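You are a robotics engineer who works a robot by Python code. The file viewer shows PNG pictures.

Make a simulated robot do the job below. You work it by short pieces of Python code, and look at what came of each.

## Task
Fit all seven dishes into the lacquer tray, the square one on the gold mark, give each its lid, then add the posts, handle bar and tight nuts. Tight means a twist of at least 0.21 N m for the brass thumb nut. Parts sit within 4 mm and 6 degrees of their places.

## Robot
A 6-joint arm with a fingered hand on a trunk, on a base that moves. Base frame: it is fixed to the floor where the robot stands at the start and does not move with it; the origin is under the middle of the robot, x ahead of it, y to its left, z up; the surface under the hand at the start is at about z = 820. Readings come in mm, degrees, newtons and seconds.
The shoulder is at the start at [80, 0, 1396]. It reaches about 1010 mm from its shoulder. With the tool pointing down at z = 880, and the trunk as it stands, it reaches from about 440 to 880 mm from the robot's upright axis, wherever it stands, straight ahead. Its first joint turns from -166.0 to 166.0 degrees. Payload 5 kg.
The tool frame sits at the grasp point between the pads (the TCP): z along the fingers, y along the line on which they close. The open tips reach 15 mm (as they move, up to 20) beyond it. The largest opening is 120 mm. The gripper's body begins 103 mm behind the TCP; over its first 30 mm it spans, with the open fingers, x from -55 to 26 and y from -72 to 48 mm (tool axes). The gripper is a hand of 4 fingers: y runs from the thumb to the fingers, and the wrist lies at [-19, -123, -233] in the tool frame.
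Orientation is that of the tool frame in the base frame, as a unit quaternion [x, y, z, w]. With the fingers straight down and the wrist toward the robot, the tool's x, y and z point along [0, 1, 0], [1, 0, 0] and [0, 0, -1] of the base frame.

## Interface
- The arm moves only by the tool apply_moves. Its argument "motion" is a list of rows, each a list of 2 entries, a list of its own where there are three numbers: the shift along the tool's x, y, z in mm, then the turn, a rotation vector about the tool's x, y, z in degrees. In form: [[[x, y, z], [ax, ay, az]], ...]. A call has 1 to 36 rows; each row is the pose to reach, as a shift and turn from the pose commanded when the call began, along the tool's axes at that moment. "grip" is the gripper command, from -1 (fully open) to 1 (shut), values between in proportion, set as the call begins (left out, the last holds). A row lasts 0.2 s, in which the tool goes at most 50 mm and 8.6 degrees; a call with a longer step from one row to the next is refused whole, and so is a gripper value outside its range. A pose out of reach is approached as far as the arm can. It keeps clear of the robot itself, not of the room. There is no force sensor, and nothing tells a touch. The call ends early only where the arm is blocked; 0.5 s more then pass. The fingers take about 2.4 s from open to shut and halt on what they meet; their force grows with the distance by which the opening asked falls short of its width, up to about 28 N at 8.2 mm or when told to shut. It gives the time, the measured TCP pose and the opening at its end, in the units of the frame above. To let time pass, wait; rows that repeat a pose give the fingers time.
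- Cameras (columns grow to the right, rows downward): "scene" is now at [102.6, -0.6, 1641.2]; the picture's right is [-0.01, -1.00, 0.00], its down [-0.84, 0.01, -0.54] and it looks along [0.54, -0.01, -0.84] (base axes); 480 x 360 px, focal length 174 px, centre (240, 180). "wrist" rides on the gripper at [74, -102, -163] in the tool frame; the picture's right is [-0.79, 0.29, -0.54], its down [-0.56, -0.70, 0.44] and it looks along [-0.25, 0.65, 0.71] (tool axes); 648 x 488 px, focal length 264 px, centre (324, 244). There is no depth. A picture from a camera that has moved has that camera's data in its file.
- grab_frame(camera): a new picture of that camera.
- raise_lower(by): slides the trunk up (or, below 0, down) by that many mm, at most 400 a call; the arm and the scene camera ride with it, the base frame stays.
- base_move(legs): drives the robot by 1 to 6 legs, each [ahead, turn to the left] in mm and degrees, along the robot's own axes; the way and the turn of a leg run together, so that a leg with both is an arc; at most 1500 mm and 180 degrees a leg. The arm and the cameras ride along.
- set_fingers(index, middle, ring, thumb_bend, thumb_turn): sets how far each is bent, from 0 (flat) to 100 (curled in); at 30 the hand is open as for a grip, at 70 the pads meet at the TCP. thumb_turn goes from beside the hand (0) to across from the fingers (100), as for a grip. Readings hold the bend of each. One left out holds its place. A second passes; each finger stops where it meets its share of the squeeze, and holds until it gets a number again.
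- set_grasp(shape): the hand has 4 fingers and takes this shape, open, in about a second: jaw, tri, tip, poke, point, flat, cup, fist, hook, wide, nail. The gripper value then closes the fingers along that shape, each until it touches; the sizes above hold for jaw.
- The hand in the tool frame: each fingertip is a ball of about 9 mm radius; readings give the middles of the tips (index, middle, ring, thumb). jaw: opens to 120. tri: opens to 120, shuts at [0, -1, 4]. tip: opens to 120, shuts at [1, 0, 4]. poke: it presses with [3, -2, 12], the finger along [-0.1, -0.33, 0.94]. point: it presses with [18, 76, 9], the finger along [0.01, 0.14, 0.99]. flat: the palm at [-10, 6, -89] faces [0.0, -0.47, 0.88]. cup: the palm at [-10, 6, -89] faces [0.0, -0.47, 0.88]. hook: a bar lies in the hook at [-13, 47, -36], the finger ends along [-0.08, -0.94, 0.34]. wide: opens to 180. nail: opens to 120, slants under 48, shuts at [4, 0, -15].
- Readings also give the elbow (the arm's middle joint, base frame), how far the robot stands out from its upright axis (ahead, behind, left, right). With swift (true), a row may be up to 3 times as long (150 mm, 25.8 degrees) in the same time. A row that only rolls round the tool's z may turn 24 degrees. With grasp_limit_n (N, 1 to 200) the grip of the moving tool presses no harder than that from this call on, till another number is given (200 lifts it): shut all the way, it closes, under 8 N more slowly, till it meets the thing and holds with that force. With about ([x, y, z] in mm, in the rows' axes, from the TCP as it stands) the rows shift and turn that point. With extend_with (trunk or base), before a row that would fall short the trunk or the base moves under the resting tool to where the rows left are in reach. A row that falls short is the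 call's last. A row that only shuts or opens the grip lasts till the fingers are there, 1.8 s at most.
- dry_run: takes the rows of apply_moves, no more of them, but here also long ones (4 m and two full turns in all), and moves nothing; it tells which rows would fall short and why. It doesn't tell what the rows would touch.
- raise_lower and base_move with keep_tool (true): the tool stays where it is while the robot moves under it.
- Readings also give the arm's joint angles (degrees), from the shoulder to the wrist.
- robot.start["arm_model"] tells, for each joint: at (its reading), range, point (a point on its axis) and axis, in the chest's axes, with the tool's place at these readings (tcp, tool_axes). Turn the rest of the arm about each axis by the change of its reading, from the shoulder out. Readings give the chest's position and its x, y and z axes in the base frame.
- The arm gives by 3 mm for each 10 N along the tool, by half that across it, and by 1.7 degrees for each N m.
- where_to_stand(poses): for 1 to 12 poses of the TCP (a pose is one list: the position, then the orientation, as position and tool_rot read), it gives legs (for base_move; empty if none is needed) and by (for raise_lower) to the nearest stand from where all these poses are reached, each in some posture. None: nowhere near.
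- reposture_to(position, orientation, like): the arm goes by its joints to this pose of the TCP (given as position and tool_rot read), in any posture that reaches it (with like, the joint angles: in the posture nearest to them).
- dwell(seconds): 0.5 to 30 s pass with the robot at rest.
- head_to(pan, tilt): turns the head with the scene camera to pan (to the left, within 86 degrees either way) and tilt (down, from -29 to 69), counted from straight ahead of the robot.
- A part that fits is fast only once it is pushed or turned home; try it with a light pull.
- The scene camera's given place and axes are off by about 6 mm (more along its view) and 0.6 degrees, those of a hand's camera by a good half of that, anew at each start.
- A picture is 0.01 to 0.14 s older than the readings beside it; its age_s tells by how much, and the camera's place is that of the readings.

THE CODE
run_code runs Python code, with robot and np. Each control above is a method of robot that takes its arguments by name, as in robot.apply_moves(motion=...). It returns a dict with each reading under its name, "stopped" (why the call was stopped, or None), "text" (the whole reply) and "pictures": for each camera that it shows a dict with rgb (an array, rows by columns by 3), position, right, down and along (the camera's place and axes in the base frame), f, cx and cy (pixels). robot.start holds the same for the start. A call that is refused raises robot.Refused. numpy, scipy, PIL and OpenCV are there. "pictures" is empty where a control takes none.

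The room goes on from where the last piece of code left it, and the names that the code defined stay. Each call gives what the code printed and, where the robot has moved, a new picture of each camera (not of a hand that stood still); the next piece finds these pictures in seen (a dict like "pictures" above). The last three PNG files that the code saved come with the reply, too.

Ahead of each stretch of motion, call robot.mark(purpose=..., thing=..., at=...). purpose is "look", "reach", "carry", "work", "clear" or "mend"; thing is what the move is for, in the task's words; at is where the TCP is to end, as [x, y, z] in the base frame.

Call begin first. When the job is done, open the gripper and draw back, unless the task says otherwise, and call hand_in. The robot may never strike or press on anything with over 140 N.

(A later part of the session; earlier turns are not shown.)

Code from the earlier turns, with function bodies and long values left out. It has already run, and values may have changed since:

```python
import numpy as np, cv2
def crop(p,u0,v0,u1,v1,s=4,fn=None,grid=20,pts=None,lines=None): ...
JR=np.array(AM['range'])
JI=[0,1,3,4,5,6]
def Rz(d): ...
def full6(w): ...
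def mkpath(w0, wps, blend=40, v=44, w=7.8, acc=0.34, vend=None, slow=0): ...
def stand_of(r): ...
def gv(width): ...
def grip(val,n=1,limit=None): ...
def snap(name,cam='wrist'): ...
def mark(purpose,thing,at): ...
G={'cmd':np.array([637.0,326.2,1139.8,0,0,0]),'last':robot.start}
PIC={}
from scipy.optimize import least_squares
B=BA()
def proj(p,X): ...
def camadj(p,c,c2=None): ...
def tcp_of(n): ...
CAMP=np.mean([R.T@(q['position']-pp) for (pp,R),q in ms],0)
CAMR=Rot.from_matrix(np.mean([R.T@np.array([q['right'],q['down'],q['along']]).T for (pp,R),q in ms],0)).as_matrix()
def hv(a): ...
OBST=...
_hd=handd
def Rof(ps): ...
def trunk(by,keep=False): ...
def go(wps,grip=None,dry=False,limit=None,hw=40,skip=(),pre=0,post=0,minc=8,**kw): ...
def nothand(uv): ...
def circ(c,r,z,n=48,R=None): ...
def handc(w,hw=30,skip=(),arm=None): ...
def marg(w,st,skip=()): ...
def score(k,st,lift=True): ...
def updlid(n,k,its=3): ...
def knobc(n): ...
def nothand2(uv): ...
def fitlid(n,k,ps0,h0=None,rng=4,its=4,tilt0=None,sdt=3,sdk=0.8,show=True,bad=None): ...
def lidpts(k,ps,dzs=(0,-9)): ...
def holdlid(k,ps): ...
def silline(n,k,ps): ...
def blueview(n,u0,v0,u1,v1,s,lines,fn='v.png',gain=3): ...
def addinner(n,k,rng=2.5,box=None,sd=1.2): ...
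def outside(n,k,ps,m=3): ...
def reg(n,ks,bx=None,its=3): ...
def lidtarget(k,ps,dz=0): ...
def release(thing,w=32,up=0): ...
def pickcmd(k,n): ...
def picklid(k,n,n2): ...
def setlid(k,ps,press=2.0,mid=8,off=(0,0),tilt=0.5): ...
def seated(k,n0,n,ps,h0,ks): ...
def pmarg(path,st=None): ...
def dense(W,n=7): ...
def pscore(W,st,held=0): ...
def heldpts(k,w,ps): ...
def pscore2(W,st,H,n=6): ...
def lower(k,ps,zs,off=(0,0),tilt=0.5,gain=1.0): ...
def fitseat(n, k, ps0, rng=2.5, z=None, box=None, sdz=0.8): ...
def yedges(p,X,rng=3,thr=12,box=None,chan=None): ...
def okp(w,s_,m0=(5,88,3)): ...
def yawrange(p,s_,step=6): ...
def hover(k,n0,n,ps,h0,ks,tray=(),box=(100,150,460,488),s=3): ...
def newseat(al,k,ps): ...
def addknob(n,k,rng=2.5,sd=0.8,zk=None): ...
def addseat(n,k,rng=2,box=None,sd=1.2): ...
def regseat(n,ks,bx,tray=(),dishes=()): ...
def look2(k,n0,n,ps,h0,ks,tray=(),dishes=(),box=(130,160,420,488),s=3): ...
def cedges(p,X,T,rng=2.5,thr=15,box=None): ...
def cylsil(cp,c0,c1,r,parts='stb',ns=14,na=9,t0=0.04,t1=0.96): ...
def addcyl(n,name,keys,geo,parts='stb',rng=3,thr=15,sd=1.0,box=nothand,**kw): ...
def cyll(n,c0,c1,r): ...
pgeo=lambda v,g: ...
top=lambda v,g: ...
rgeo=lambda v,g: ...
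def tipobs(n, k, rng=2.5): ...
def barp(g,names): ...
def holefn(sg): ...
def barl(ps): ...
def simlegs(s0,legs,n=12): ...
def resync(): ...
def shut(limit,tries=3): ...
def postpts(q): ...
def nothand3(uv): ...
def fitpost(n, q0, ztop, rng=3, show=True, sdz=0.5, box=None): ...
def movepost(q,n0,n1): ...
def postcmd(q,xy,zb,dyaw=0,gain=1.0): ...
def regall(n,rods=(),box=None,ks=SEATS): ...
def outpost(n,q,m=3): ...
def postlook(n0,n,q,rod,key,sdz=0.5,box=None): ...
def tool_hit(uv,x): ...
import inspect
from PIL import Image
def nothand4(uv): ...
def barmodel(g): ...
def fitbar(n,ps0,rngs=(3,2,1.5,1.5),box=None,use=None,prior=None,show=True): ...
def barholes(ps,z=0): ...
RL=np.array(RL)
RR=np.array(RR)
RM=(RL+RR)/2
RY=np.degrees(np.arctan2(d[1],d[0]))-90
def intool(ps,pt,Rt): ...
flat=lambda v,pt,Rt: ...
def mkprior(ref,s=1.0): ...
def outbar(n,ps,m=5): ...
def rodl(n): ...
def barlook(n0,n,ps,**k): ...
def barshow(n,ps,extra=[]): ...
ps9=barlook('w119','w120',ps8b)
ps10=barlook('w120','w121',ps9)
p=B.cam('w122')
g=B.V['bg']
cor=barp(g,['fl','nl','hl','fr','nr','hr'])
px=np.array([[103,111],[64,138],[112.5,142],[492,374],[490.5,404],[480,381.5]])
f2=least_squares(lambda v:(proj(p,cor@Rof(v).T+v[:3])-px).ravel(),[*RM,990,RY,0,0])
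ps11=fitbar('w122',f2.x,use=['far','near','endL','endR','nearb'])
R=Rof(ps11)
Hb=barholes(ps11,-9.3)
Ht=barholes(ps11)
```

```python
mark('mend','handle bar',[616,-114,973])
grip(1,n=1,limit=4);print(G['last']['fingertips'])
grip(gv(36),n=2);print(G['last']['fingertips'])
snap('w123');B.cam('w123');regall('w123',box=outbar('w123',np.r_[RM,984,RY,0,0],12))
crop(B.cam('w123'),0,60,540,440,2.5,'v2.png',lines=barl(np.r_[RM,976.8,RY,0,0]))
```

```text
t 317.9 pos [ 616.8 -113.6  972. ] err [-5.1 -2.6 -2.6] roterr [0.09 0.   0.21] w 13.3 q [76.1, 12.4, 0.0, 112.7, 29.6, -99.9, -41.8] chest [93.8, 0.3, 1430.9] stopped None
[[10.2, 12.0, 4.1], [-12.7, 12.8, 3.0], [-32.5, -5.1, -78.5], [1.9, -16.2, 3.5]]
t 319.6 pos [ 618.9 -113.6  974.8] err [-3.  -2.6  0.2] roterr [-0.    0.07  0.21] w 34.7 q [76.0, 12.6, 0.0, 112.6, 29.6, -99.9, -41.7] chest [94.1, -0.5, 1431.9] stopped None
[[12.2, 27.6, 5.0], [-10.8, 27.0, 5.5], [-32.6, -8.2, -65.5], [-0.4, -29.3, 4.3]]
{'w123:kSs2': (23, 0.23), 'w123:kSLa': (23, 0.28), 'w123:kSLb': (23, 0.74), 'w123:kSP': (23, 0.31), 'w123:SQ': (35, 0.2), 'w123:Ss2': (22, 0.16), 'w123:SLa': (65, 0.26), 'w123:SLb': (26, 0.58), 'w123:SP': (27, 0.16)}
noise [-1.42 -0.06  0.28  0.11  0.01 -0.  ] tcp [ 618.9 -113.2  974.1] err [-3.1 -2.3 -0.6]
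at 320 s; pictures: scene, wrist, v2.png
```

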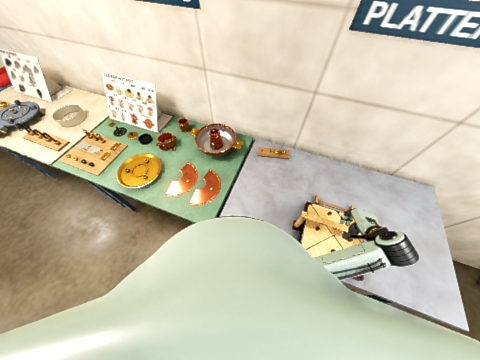

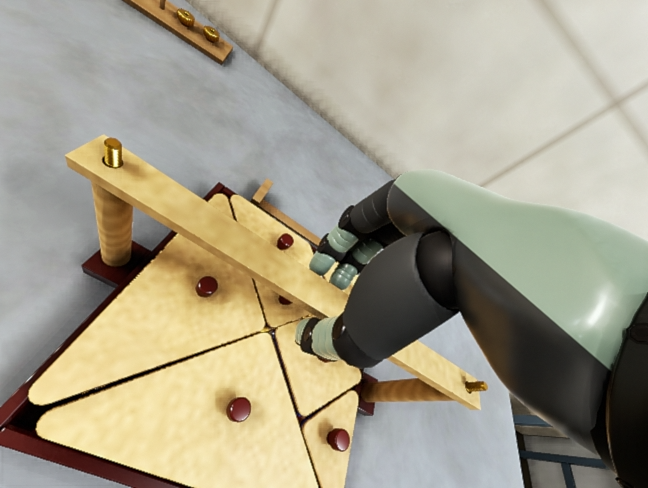

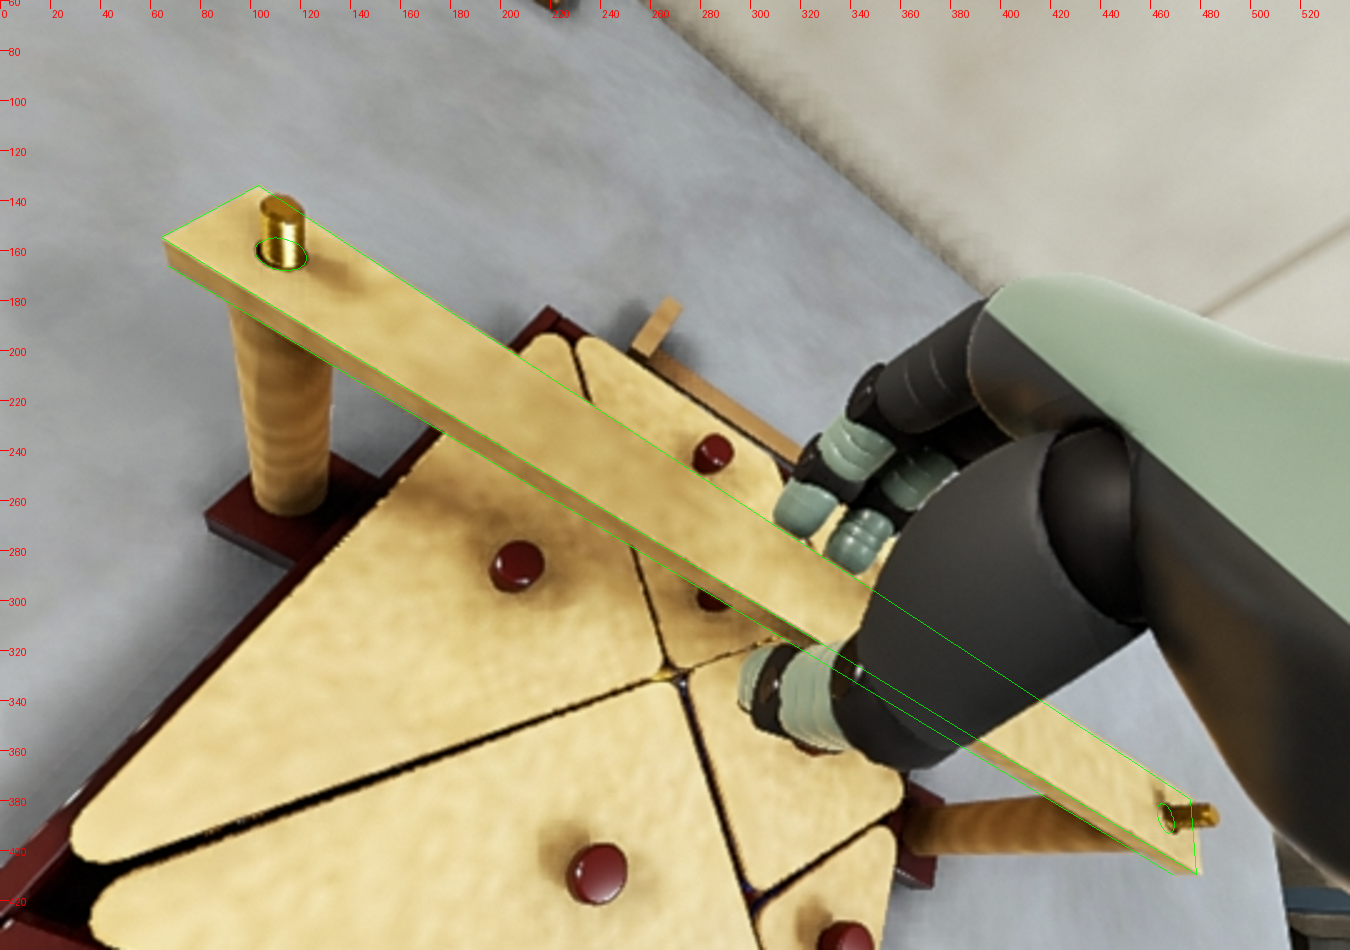

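```python
psb=fitbar('w123',np.r_[RM,976.8,RY,0,0],use=['far','near','endL','endR','nearb'],box=nothand2)
st=stand_of(G['last']);print(st)
for cz in [1430,1470,1510,1540,1558]:
    s_=list(st);s_[3]=cz
    print(cz,'L',yawrange([*RL,1010],s_,3),yawrange([*RL,988],s_,3),'R',yawrange([*RR,1010],s_,3),yawrange([*RR,988],s_,3))
for k in['n1','n2']:
  for cz in [1330,1350,1370]:
    s_=list(st);s_[3]=cz
    for yw in[30,39]:
        m=marg(full6([*B.V[k][:2],843,yw]),s_);print(k,cz,yw,{a:np.round(v,0) for a,v in m.items()})
print(B.V['n1'],B.V['n2'],B.V['ng'],JR,JI)
```

```text
bar [ 617.38 -114.78  978.15   21.61    0.04   -0.75] sd [0.1  0.6  0.28 0.12 0.18 0.37] {np.str_('endL'): (8, 0.0, 0.07), np.str_('endR'): (6, 0.27, 0.69), np.str_('far'): (31, 0.0, 0.22), np.str_('near'): (44, 0.01, 0.08), np.str_('nearb'): (41, -0.02, 0.25)}
 holes top L [557.6  36.2 977.5] R [ 677.2 -265.7  978.8] | in tool: centre [-0.9  -1.92 -4.09] L [161.4  -4.2  -2.9] R [-163.2    0.4   -5.2]
(94.1, -0.5, np.float64(43.14011143271373), 1431.9)
1430 L (90, -48, 42) (108, -57, 51) R (165, -109, 56) (180, -115, 65)
1470 L (114, -60, 54) (126, -66, 60) R (195, -118, 77) (216, -124, 92)
1510 L (138, -72, 66) (147, -75, 72) R (219, -133, 86) (240, -160, 80)
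1540 L (153, -78, 75) (162, -84, 78) R (234, -157, 77) (228, -154, 74)
1558 L (159, -81, 78) (171, -87, 84) R (228, -154, 74) (216, -148, 68)
n1 1330 30 {'over': np.float64(-27.0), 'el': np.float64(-293.0), 'jm': np.float64(41.0), 'arm': np.int64(99), 'ez': np.float64(1098.0), 'q': array([ 21.,  50.,   0.,  43.,   5., -56.,  -9.])}
n1 1330 39 {'over': np.float64(-20.0), 'el': np.float64(-298.0), 'jm': np.float64(37.0), 'arm': np.int64(99), 'ez': np.float64(1110.0), 'q': array([ 22.,  52.,   0.,  39.,  13., -56., -22.])}
n1 1350 30 {'over': np.float64(-20.0), 'el': np.float64(-295.0), 'jm': np.float64(36.0), 'arm': np.int64(99), 'ez': np.float64(1121.0), 'q': array([ 21.,  51.,   0.,  38.,   6., -52., -10.])}
n1 1350 39 {'over': np.float64(-13.0), 'el': np.float64(-302.0), 'jm': np.float64(31.0), 'arm': np.int64(99), 'ez': np.float64(1136.0), 'q': array([ 22.,  53.,   0.,  33.,  14., -52., -23.])}
n1 1370 30 {'over': np.float64(-12.0), 'el': np.float64(-300.0), 'jm': np.float64(31.0), 'arm': np.int64(99), 'ez': np.float64(1148.0), 'q': array([ 21.,  52.,   0.,  33.,   6., -48., -10.])}
n1 1370 39 {'over': np.float64(-5.0), 'el': np.float64(-310.0), 'jm': np.float64(24.0), 'arm': np.int64(99), 'ez': np.float64(1168.0), 'q': array([ 22.,  55.,   0.,  26.,  15., -46., -25.])}
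n2 1330 30 {'over': np.float64(-14.0), 'el': np.float64(-303.0), 'jm': np.float64(32.0), 'arm': np.int64(99), 'ez': np.float64(1124.0), 'q': array([ 24.,  54.,   0.,  34.,   8., -52., -14.])}
n2 1330 39 {'over': np.float64(-6.0), 'el': np.float64(-313.0), 'jm': np.float64(24.0), 'arm': np.int64(99), 'ez': np.float64(1148.0), 'q': array([ 26.,  58.,   0.,  26.,  17., -51., -28.])}
n2 1350 30 {'over': np.float64(-7.0), 'el': np.float64(-309.0), 'jm': np.float64(25.0), 'arm': np.int64(99), 'ez': np.float64(1155.0), 'q': array([ 24.,  56.,   0.,  27.,   9., -47., -15.])}
n2 1350 39 {'over': np.float64(1.0), 'el': np.float64(-329.0), 'jm': np.float64(10.0), 'arm': np.int64(99), 'ez': np.float64(1201.0), 'q': array([ 26.,  63.,   0.,  12.,  19., -42., -32.])}
n2 1370 30 {'over': np.float64(1.0), 'el': np.float64(-328.0), 'jm': np.float64(10.0), 'arm': np.int64(99), 'ez': np.float64(1210.0), 'q': array([ 24.,  62.,   0.,  12.,  11., -37., -18.])}
n2 1370 39 {'over': np.float64(9.0), 'el': np.float64(-325.0), 'jm': np.float64(10.0), 'arm': np.int64(99), 'ez': np.float64(1212.0), 'q': array([ 26.,  62.,   0.,  12.,  20., -40., -33.])}
[875.91749586 391.02789927] [904.13295766 356.52081787] [ 13.01931024 832.95179278 844.91977733] [[-164.  164.]
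 [ -66.  124.]
 [   0.    0.]
 [   2.  147.]
 [-164.  164.]
 [-115.  115.]
 [-172.  172.]] [0, 1, 3, 4, 5, 6]
at 320 s; pictures: none, as the robot has not moved
```

```python
X=np.r_[B.V['n2'][:2],838]
out=[]
for n in PIC:
    if not n.startswith('w'): continue
    p=B.cam(n) if 'n_'+n in B.V else None
    if p is None: continue
    uv=proj(p,np.array([X,np.r_[B.V['n1'][:2],838]]));d=X-p['position'];dep=d@p['along']
    if dep>50 and (uv[0]>15).all() and uv[0,0]<630 and uv[0,1]<470 and nothand(uv[0]):
        out.append((n,int(np.linalg.norm(d)),int(np.degrees(np.arctan2(-d[2],np.hypot(*d[:2])))),uv[0].round(),round(264/dep,2)))
out.sort(key=lambda o:-o[4]);print(*out[:25],sep='\n')
```

```text
('w44', 211, 56, array([118., 183.]), np.float64(1.61))
('w43', 235, 60, array([122., 209.]), np.float64(1.42))
('w36', 308, 35, array([269.,  77.]), np.float64(1.03))
('w55', 308, 33, array([259., 115.]), np.float64(0.97))
('w35', 329, 39, array([258.,  99.]), np.float64(0.94))
('w54', 318, 37, array([249., 132.]), np.float64(0.93))
('w116', 504, 28, array([147.,  15.]), np.float64(0.78))
('w95', 370, 56, array([319., 345.]), np.float64(0.76))
('w48', 552, 31, array([174.,  56.]), np.float64(0.65))
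('w97', 465, 64, array([278., 358.]), np.float64(0.63))
('w106', 486, 58, array([311., 365.]), np.float64(0.6))
('w83', 612, 19, array([247.,  20.]), np.float64(0.58))
('w81', 609, 21, array([257.,  24.]), np.float64(0.57))
('w82', 614, 20, array([249.,  25.]), np.float64(0.57))
('w29', 620, 23, array([431.,  55.]), np.float64(0.55))
('w26', 668, 17, array([511.,  83.]), np.float64(0.54))
('w27', 670, 17, array([514.,  83.]), np.float64(0.54))
('w122', 668, 26, array([210.,  32.]), np.float64(0.53))
('w123', 668, 26, array([211.,  35.]), np.float64(0.53))
('w121', 678, 28, array([206.,  46.]), np.float64(0.52))
('w25', 672, 20, array([491.,  99.]), np.float64(0.51))
('w110', 615, 26, array([273.,  86.]), np.float64(0.51))
('w111', 614, 25, array([274.,  85.]), np.float64(0.51))
('w117', 686, 29, array([200.,  55.]), np.float64(0.51))
('w118', 682, 29, array([201.,  50.]), np.float64(0.51))
at 320 s; pictures: none, as the robot has not moved
```

```python
ims=[]
for n,h in [('w44',45),('w36',32),('w55',32),('w116',24),('w83',18),('w123',18)]:
    p=B.cam(n);u,v=proj(p,np.array([np.r_[(B.V['n2'][:2]+B.V['n1'][:2])/2,838]]))[0]
    h2=int(h*1.5);u0,v0=int(max(0,u-h2)),int(max(0,v-h))
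    im=Image.fromarray(p['rgb'][v0:v0+2*h,u0:u0+2*h2]).resize((660,440),Image.BICUBIC);ims.append(im)
W=Image.new('RGB',(1320,1320))
for i,im in enumerate(ims): W.paste(im,(660*(i%2),440*(i//2)))
W.save('v.png')
```

```text
at 320 s; pictures: v.png
```

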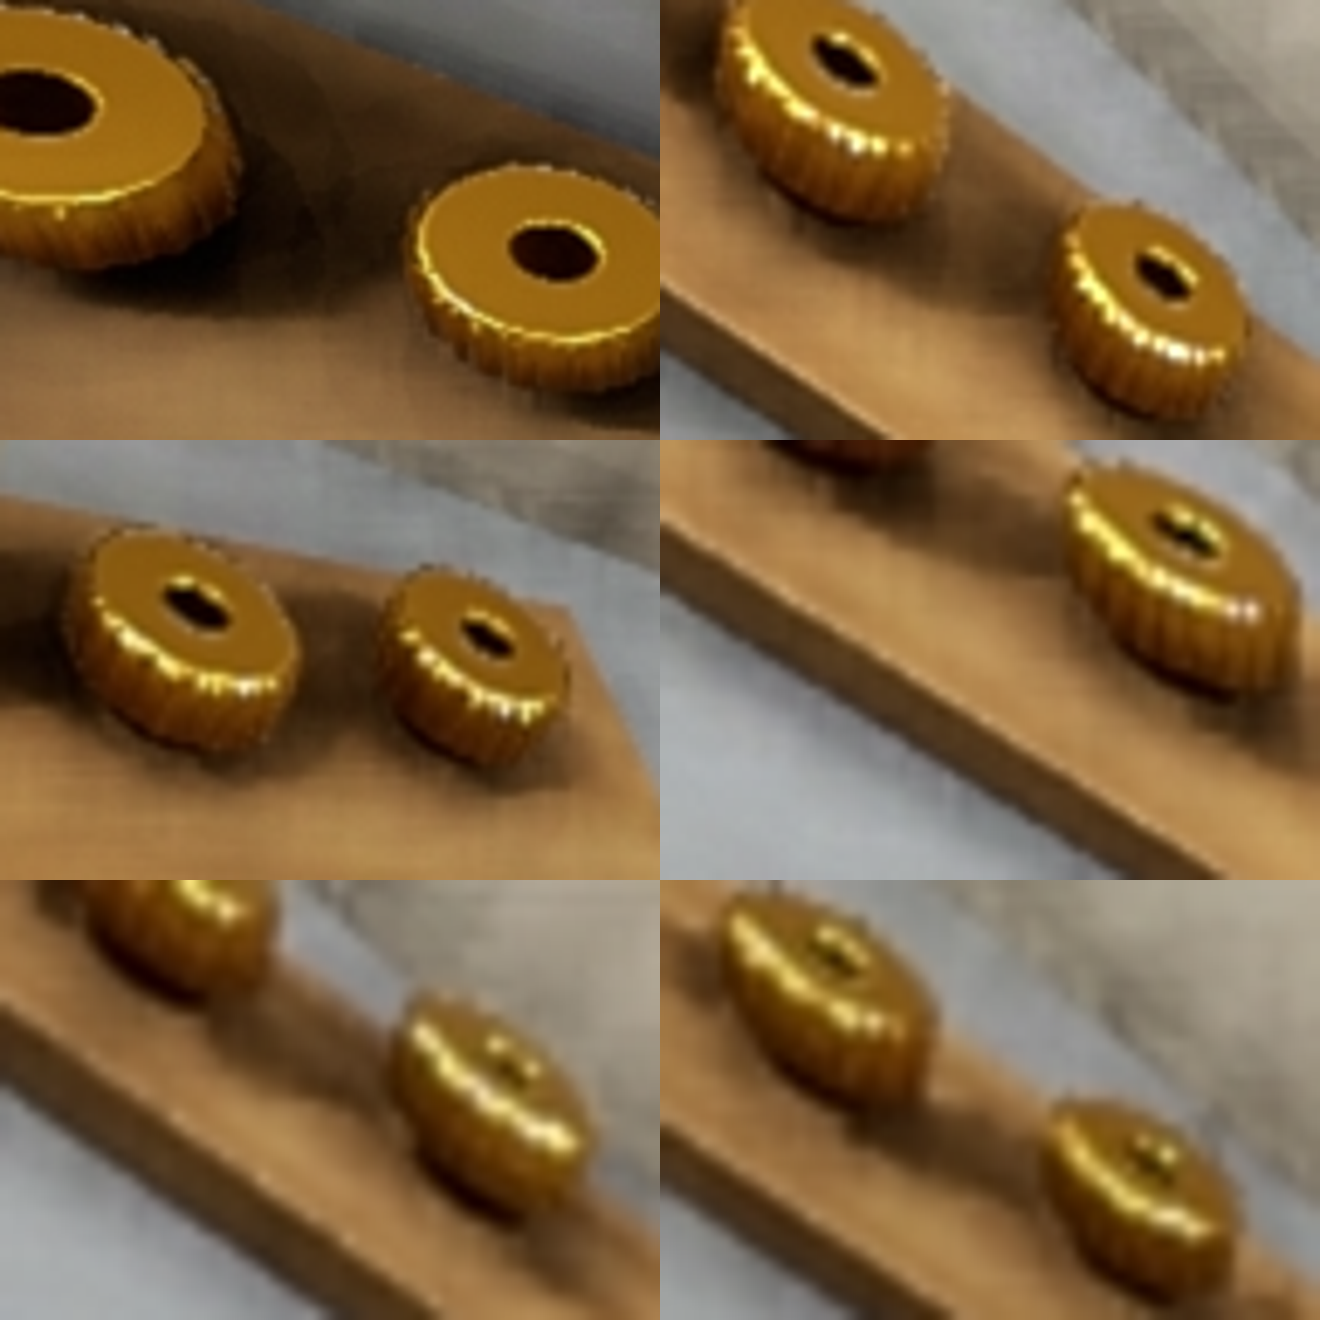

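```python
OBST['barL']=(RL[0],RL[1],967,978,20);OBST['barR']=(RR[0],RR[1],967,978,20)
n2=B.V['n2'][:2].copy();n1=B.V['n1'][:2].copy()
c=G['cmd'];YN=27
w1=np.r_[c[:2],1035,c[3],0,0];w2=np.r_[n2-1.5*hv(YN)+[3,2],958,YN,0,0]
wm=(w1+w2)/2;wm[2]=1020
path=go([w1,wm,w2],dry=True,blend=30);print(path.round(0))
s_=list(st);s_[3]=1431.9-114;print(marg(full6([*w2[:2],844,YN]),s_))
```

```text
rows 17 ik err 0.0 qmin [  24.   13.    0.   37.    6. -107.  -40.] qmax [ 75.  54.   0. 117.  30. -54.  -9.] maxstep 11.3
clear {'rodL': (74, 'thumb', 4), 'postL': (78, 'thumb', 5), 'barL': (65, 'thumb', 5)} every row is in reach
[[ 622. -111.  985.   21.   -0.    0.]
 [ 622. -111. 1009.   21.   -0.    0.]
 [ 634.  -91. 1033.   21.   -0.    0.]
 [ 656.  -55. 1031.   21.    0.    0.]
 [ 678.  -19. 1029.   22.    0.    0.]
 [ 700.   17. 1027.   22.    0.    0.]
 [ 721.   53. 1024.   23.    0.    0.]
 [ 743.   90. 1022.   23.    0.    0.]
 [ 765.  126. 1018.   24.    0.    0.]
 [ 787.  161. 1010.   24.    0.    0.]
 [ 808.  196. 1001.   25.    0.    0.]
 [ 829.  231.  991.   25.    0.    0.]
 [ 851.  267.  982.   26.    0.    0.]
 [ 872.  302.  973.   26.    0.    0.]
 [ 890.  332.  965.   27.    0.    0.]
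 [ 901.  351.  960.   27.    0.    0.]
 [ 906.  358.  958.   27.    0.    0.]]
{'over': np.float64(-18.19580882002765), 'el': np.float64(-302.4016560638836), 'jm': np.float64(35.29594624076553), 'arm': 99, 'ez': np.float64(1108.964311476468), 'q': array([ 23.6658318 ,  53.82878637,   0.        ,  37.29594624,   5.55314675, -54.49310749,  -9.26226092])}
at 320 s; pictures: scene, wrist
```

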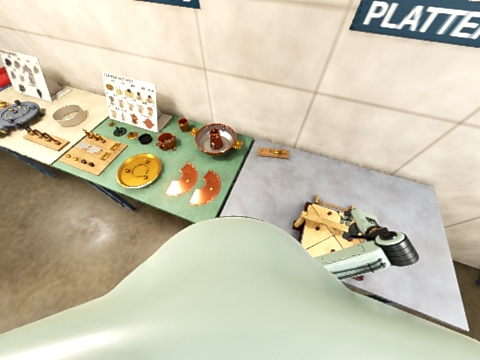

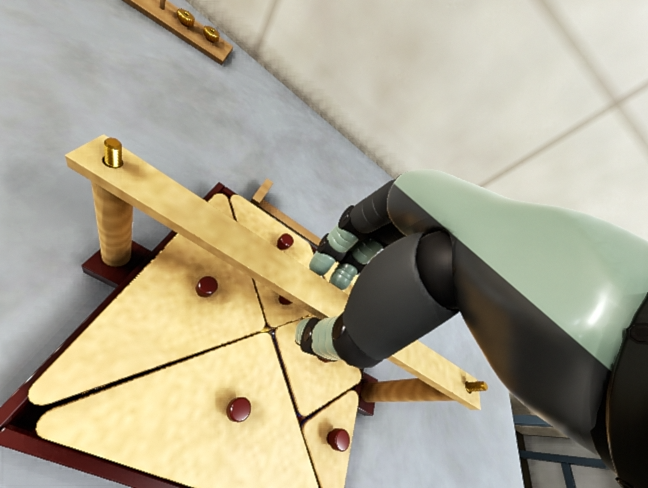

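```python
def AB(a,b,z): return np.r_[a*hv(21.6)+b*hv(111.6),z]
print('n2 a,b',n2@hv(21.6),n2@hv(111.6),'n1',n1@hv(21.6),n1@hv(111.6))
ims=[]
for n in ['w44','w55','w123','w95']:
    p=B.cam(n);L=[np.array([AB(a,b,819.5) for b in np.linspace(-200,200,21)]) for a in(1025,1045,1065)]
    crop(p,0,0,648,488,1.05,'v.png',grid=50,lines=L);ims.append(Image.open('v.png').copy())
W=Image.new('RGB',(2*ims[0].width,2*ims[0].height))
for i,im in enumerate(ims): W.paste(im,(im.width*(i%2),im.height*(i//2)))
W.save('v.png')
```

```text
n2 a,b 971.8856307493942 -1.348867422434019 n1 958.3544617353166 41.121809715906835
at 320 s; pictures: v.png
```

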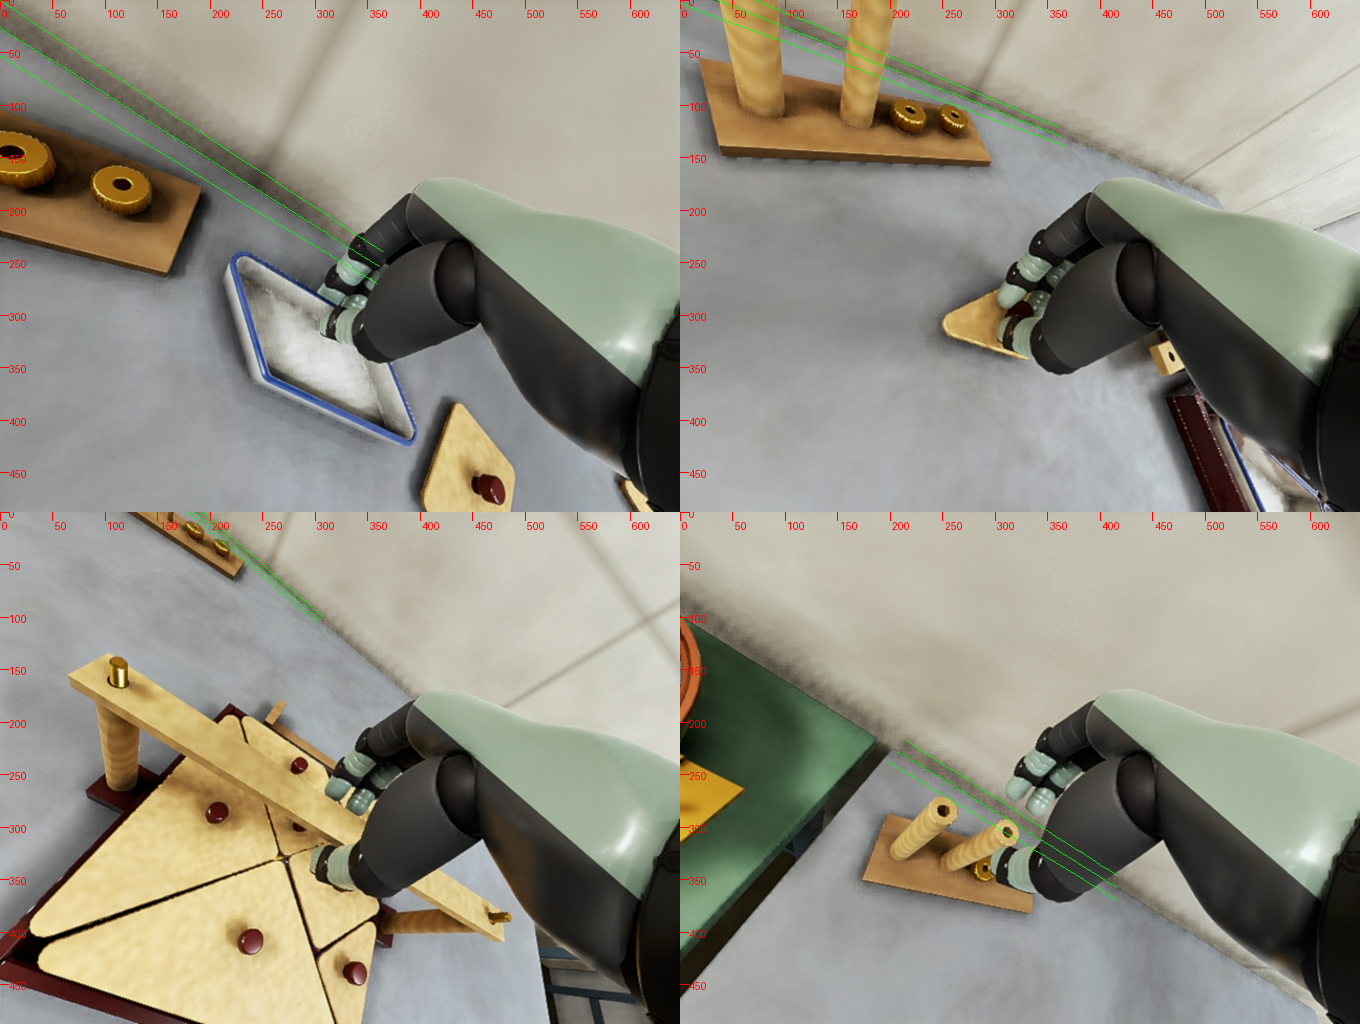

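```python
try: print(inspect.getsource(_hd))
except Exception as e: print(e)
def tray_(uv,x):
    d=CAMR@np.array([(uv[0]-324)/264,(uv[1]-244)/264,1]);return CAMP+d*(x-CAMP[0])/d[0]
p=B.cam('w123');crop(p,280,150,440,310,6,'v.png',grid=10)
for uv in [(321,262),(331,243),(346,216),(405,190)]:
    print(uv,[tray_(uv,x).round(0) for x in(12,16,20)])
```

```text
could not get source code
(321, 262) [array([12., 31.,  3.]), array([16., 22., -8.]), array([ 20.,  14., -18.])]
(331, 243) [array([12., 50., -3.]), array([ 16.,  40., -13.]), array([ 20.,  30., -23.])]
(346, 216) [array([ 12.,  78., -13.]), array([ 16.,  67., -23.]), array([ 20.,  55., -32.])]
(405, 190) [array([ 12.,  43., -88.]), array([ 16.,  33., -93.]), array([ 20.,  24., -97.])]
at 320 s; pictures: v.png
```

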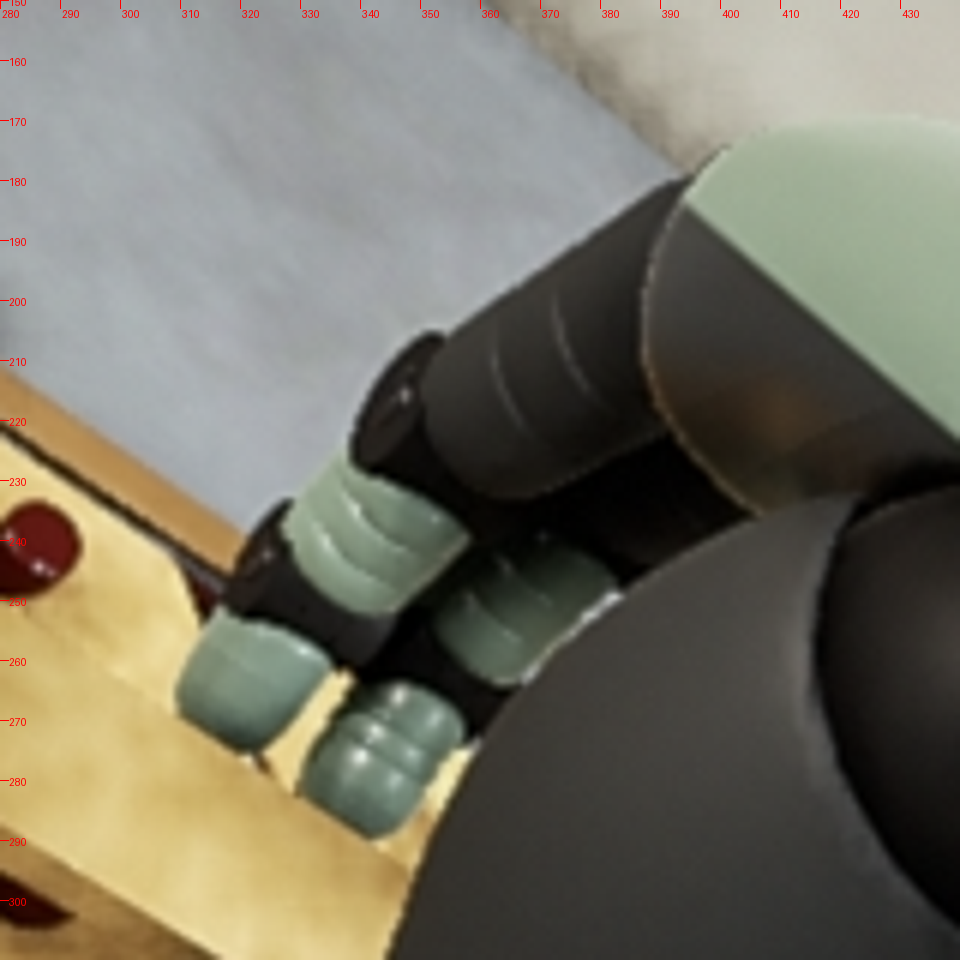

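```python
YN=25
w2=np.r_[n2-5*hv(YN),958,YN,0,0];wm=(w1+w2)/2;wm[2]=1020
mark('clear','handle bar',w1[:3])
path=mkpath(G['cmd'],[w1,wm,w2],blend=30)
mark('reach','thumb nut',[*n2,844])
go([w1,wm,w2],blend=30)
trunk(-78)
snap('w124');p=B.cam('w124')
def nutl(c,zb,r=13,h=12): return [circ(c,r,zb+h),circ(c,r,zb),circ(c,4,zb+h)]
crop(p,0,100,480,440,2.5,'v.png',lines=nutl(n2,833)+nutl(n1,833))
```

```text
rows 17 ik err 0.0 qmin [  23.   13.    0.   42.    4. -107.  -40.] qmax [ 75.  51.   0. 117.  30. -57.  -6.] maxstep 10.4
clear {'rodL': (73, 'thumb', 5), 'postL': (76, 'thumb', 5), 'barL': (63, 'thumb', 5)} every row is in reach
t 323.6 pos [896.7 354.5 958.5] err [-2.9  0.1  0.5] roterr [-0.19  0.12 -0.25] w 34.7 q [23.4, 50.6, 0.0, 44.0, 3.4, -58.0, -5.9] chest [94.0, -0.5, 1431.9] stopped None
t 325.0 pos [895.4 354.2 882.5] err [-4.2 -0.2  3.6] roterr [-0.19  0.12 -0.25] w 34.7 q [23.3, 50.5, 0.0, 44.3, 3.4, -58.1, -5.8] chest [93.4, 0.2, 1352.8] stopped None
at 325 s; pictures: scene, wrist, v.png
```

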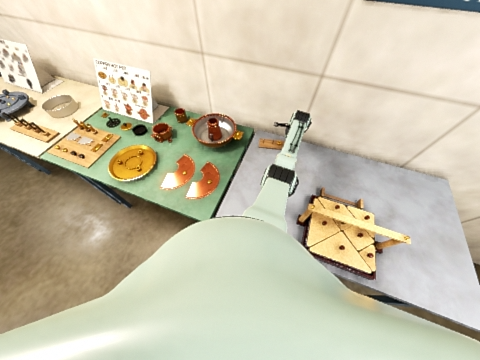

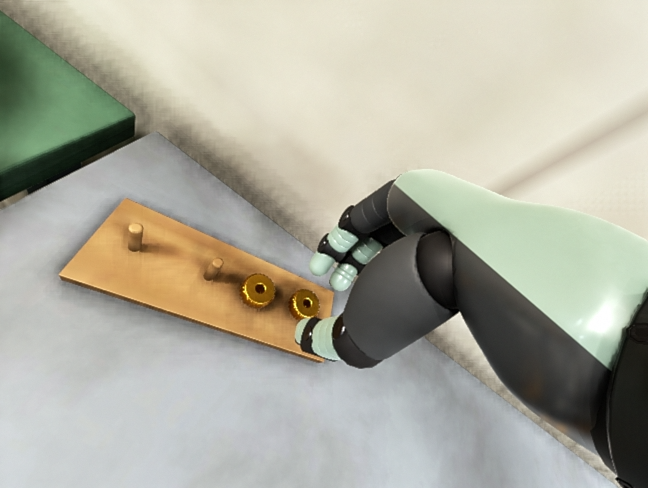

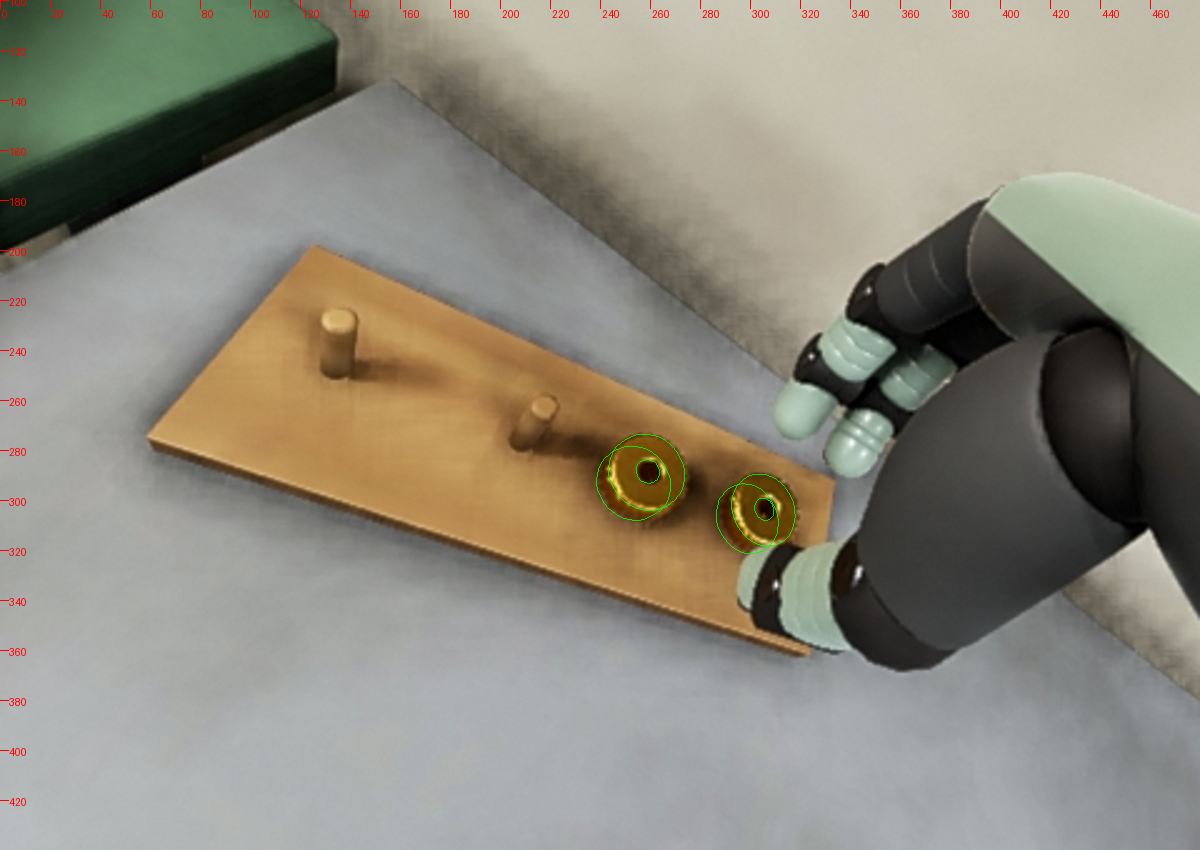

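```python
crop(p,230,262,330,332,12,'v.png',grid=10,lines=nutl(n2,833)+nutl(n1,833))
crop(p,230,262,330,332,12,'v2.png',grid=10)
print([k for k in B.V if not k.startswith('n_')])
```

```text
['cal_wrist', 'cal_scene', 'sh', 'zrim', 'Q0', 'M0', 'P0', 'L2', 'L1', 's1', 's2', 'tray', 'tg', 'Q1', 'ztr', 'Q2', 'M1', 'Q3', 'sA', 'M2', 'Q4', 'M3', 'M4', 'LA', 'sB', 'LB', 'LA2', 'sC', 'LB2', 'Q5', 'sD', 'lQ', 'ls1', 'ls2', 'lM', 'lLa', 'lLb', 'lP', 'lsh', 'lz', 'kn', 'klQ', 'kls1', 'kls2', 'klM', 'klLa', 'klLb', 'klP', 'PA', 'rr', 'lzs', 'SQ', 'kSQ', 'Ss1', 'kSs1', 'Ss2', 'kSs2', 'SM', 'kSM', 'SLa', 'kSLa', 'SLb', 'kSLb', 'SP', 'kSP', 'p1', 'p2', 'pg', 'n1', 'n2', 'ng', 'rL', 'rR', 'rg', 'bar', 'bg']
at 325 s; pictures: v.png, v2.png
```

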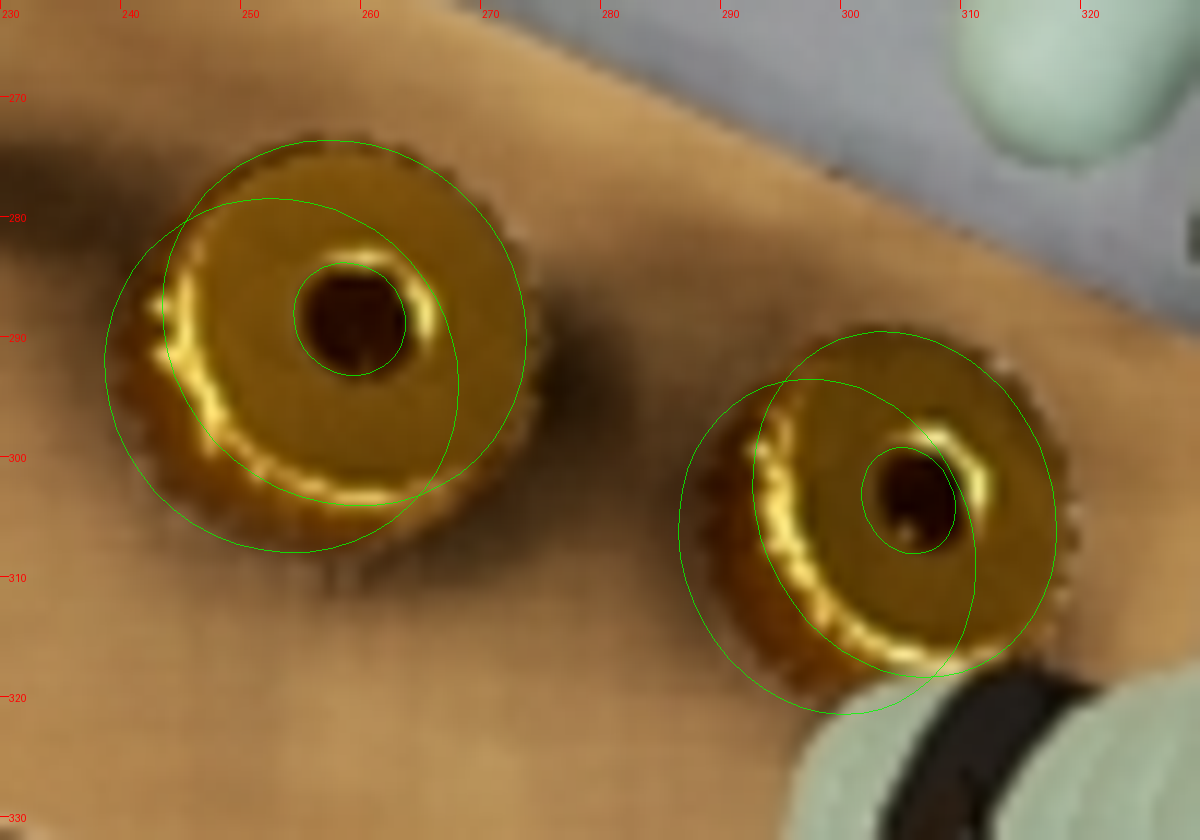

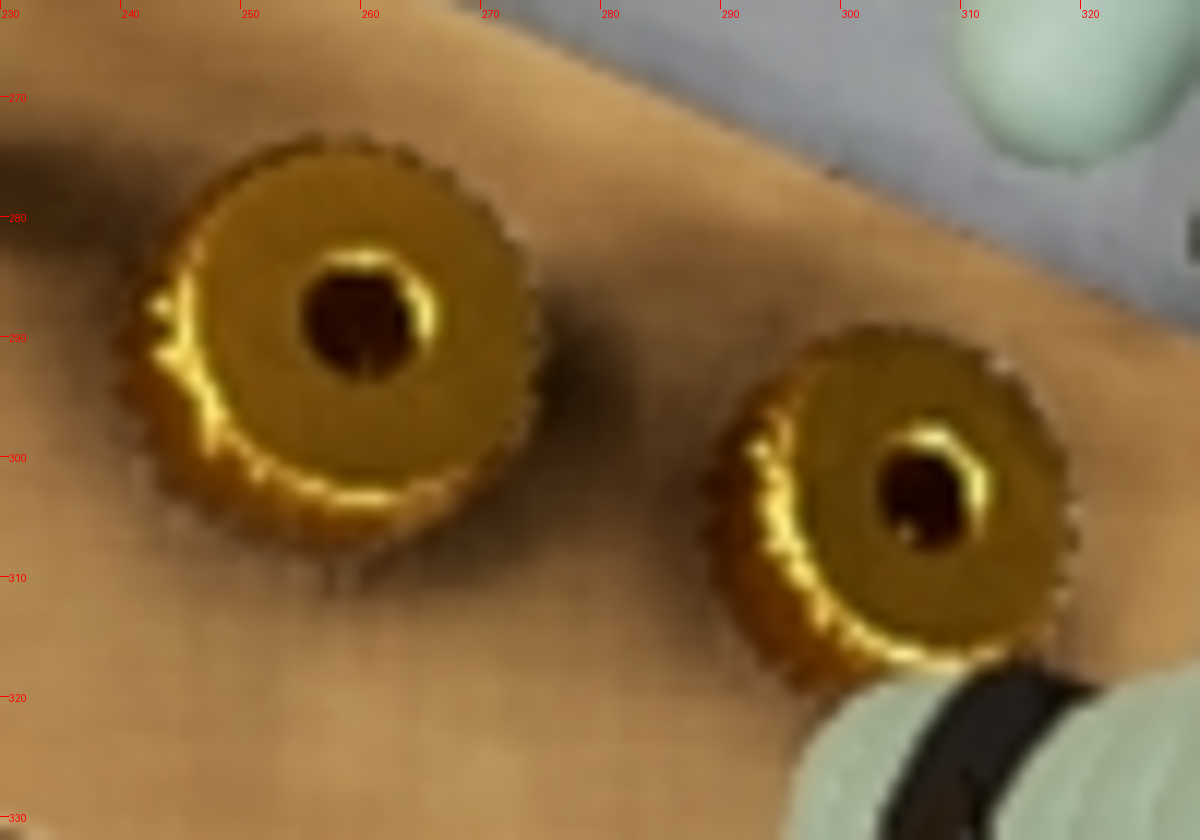

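```python
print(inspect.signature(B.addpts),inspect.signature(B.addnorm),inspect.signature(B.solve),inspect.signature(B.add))
def ray(p,uv,z):
    d=p['right']*(uv[0]-p['cx'])/p['f']+p['down']*(uv[1]-p['cy'])/p['f']+p['along'];return p['position']+d*(z-p['position'][2])/d[2]
p=B.cam('w124')
C=np.array([ray(p,uv,829) for uv in[(126,198),(59,275),(324,359),(334,293)]]);print(C.round(1))
cb=C.mean(0);e=(C[0]+C[1]-C[2]-C[3])/2;print(cb,np.linalg.norm(e),np.linalg.norm(C[0]-C[1]),np.degrees(np.arctan2(e[1],e[0]))-90)
print([k for k in B.blocks if k.split(':')[-1] in('n1','n2')])
print(ray(p,(307.3,302.8),845),ray(p,(260.4,288.3),845),tcp_of('w124')[0])
```

```text
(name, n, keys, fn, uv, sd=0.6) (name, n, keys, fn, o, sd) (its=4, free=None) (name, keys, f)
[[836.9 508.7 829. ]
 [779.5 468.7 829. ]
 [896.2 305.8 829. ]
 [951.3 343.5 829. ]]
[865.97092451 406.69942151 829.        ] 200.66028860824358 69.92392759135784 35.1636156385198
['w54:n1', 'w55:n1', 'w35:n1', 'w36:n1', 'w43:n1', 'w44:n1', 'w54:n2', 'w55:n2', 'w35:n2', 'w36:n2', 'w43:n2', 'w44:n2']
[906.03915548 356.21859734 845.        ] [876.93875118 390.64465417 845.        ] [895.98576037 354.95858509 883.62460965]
at 325 s; pictures: none, as the robot has not moved
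```

```python
B.V['bd']=np.array([865.5,406.9,35.16,100.3,35.0,829.0]);B.V['nh']=np.array([4.2])
def bdmodel(v):
    X=[];T=[]
    for sx in(1,-1):
        for y in np.linspace(-v[3]+5,v[3]-5,14): X.append([sx*v[4],y,0]);T.append([0,1,0])
    for sy in(1,-1):
        for x in np.linspace(-v[4]+5,v[4]-5,7): X.append([x,sy*v[3],0]);T.append([1,0,0])
    R=Rz(v[2]);return np.array(X)@R.T+[v[0],v[1],v[5]],np.array(T)@R.T
def addbd(n,rng=3,box=nothand):
    P=PIC[n];p=B.cam(n);o=cedges(p,*bdmodel(B.V['bd']),rng,14,box);B.blocks.pop(n+':bd',None)
    if o is None: return
    B.add(n+':bd',B.camkeys(n)+['bd'],lambda c,c2,v:((proj(camadj(P,c,c2),bdmodel(v)[0][o[0]])-o[1])*o[2]).sum(1)/0.8)
def darkc(p,uv,r=7,thr=0.5):
    # centroid of the dark hole near uv
    I=p['rgb'].astype(float).sum(2);u,v=np.round(uv).astype(int);S=I[v-r:v+r+1,u-r:u+r+1];yy,xx=np.mgrid[-r:r+1,-r:r+1];m=xx**2+yy**2<=r*r
    lo=S[m].min();hi=np.median(S[m&(xx**2+yy**2>(r-1.5)**2)]);w=np.clip((hi-0.25*(hi-lo)-S)/(0.5*(hi-lo)),0,1)*m
    return np.array([u+(w*xx).sum()/w.sum(),v+(w*yy).sum()/w.sum()])
ngeo=lambda v,g:(np.r_[v[:2],g[1]],np.r_[v[:2],g[2]],g[0])
names=['w124','w44','w43','w55','w54','w36','w35','w95','w97','w106']
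for it in range(3):
    for n in names:
        addbd(n,[3,2,2][it])
    for k in('n1','n2'): addcyl('w124',k,[k,'ng'],ngeo,'stb',rng=[3,2,2][it],thr=15,sd=1.0,box=nothand2)
    B.solve(2)
B.rms('w124:');print(B.V['bd'],B.V['n1'],B.V['n2'],B.V['ng'],B.V['n_w124'].round(2),tcp_of('w124')[0],G['cmd'])
p=B.cam('w124');n2=B.V['n2'][:2].copy();n1=B.V['n1'][:2].copy()
crop(p,230,262,330,332,12,'v.png',grid=10,lines=nutl(n2,B.V['ng'][1])+nutl(n1,B.V['ng'][1]))
```

```text
{'w124:bd': (32, 0.32), 'w124:n1': (37, 0.83), 'w124:n2': (13, 1.26)}
[865.50072046 406.97244706  34.61165101 100.07142695  34.95861595 828.03775102] [875.93257939 390.73607583] [904.1181462  356.43331428] [ 12.9101753  833.16270244 845.24342968] [-1.06  0.12  1.45 -0.08  0.01  0.18] [896.12462716 355.39304996 881.84130488] [899.60141872 354.40772656 878.9         25.           0.           0.        ]
at 325 s; pictures: v.png
```

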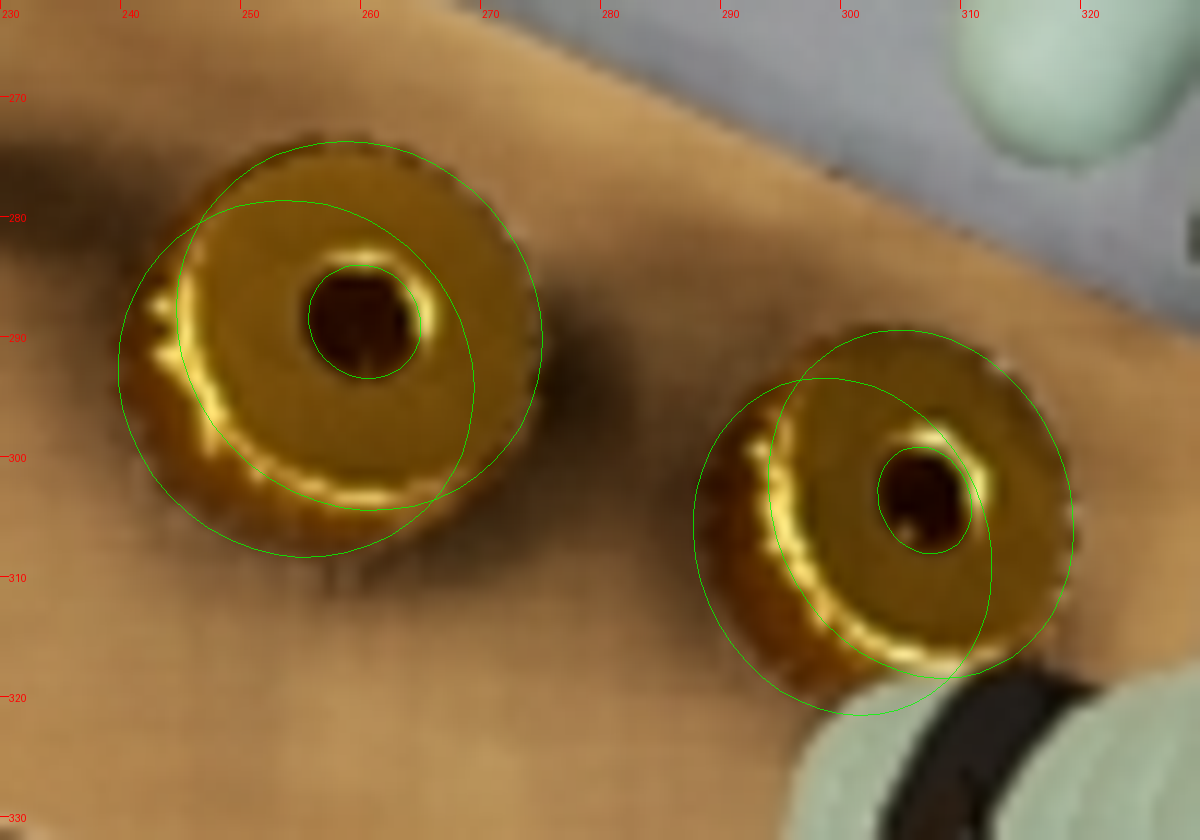

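```python
def regstand(n,nuts=('n1',),box=nothand2):
    B.cam(n)
    for it in range(3):
        addbd(n,[4,2.5,2][it],box)
        if it:
            for k in nuts: addcyl(n,k,[k,'ng'],ngeo,'stb',rng=2,thr=15,sd=1.2,box=box)
        B.solve(2,free=['n_'+n])
    B.rms(n+':');print('noise',B.V['n_'+n].round(2),'tcp',tcp_of(n)[0].round(1),'err',(tcp_of(n)[0]-G['cmd'][:3]).round(1))
tgt=np.r_[n2-1.5*hv(YN),844.2];t0=tcp_of('w124')[0]
w=G['cmd'].copy();w[:2]+=tgt[:2]-t0[:2];w[2]-=16
go([w],v=12)
snap('w125');regstand('w125');print(tgt-tcp_of('w125')[0])
```

```text
rows 4 ik err 0.0 qmin [ 24.  52.   0.  34.   4. -56.  -7.] qmax [ 24.  54.   0.  41.   4. -51.  -6.] maxstep 2.8
clear {} every row is in reach
t 326.1 pos [903.5 356.1 863. ] err [-2.7  1.3  0.1] roterr [-0.13  0.22 -0.35] w 34.7 q [23.6, 53.0, 0.0, 36.4, 3.8, -52.9, -6.5] chest [93.8, 0.4, 1352.8] stopped None
{'w125:bd': (34, 0.42), 'w125:n1': (44, 0.53)}
noise [-0.05  0.34  0.29 -0.08  0.07  0.18] tcp [903.8 355.6 863.6] err [-2.4  0.8  0.7]
[ -1.04961797   0.19102975 -19.44428046]
at 326 s; pictures: scene, wrist
```

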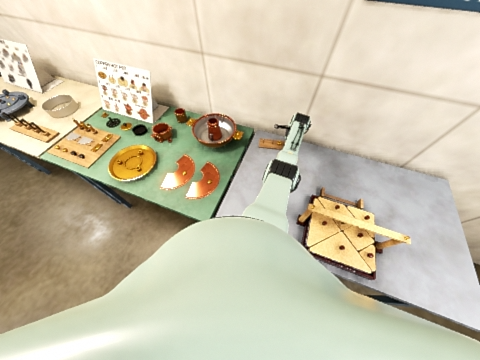

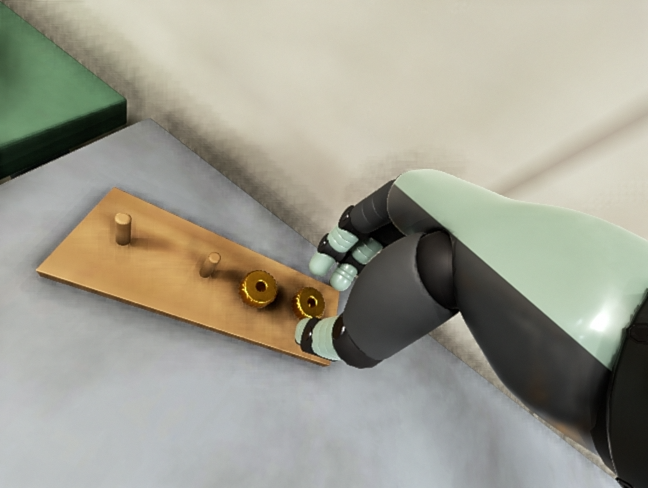

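```python
trunk(-19.3)
snap('w126');regstand('w126');print(tgt-tcp_of('w126')[0])
crop(B.cam('w126'),230,240,380,360,8,'v.png',grid=10,lines=nutl(n2,B.V['ng'][1])+nutl(n1,B.V['ng'][1]))
```

```text
t 327.0 pos [901.6 354.6 845.1] err [-4.6 -0.2  0.5] roterr [-0.23  0.28 -0.25] w 34.7 q [23.6, 53.1, 0.0, 36.2, 3.8, -52.7, -6.5] chest [93.4, 0.5, 1334.5] stopped None
{'w126:bd': (30, 0.45), 'w126:n1': (42, 0.59)}
noise [-0.3  -0.5   0.94  0.03  0.1   0.14] tcp [904.2 355.9 845.1] err [-2.   1.1  0.5]
[-1.46980507 -0.09166015 -0.8970043 ]
at 327 s; pictures: scene, wrist, v.png
```

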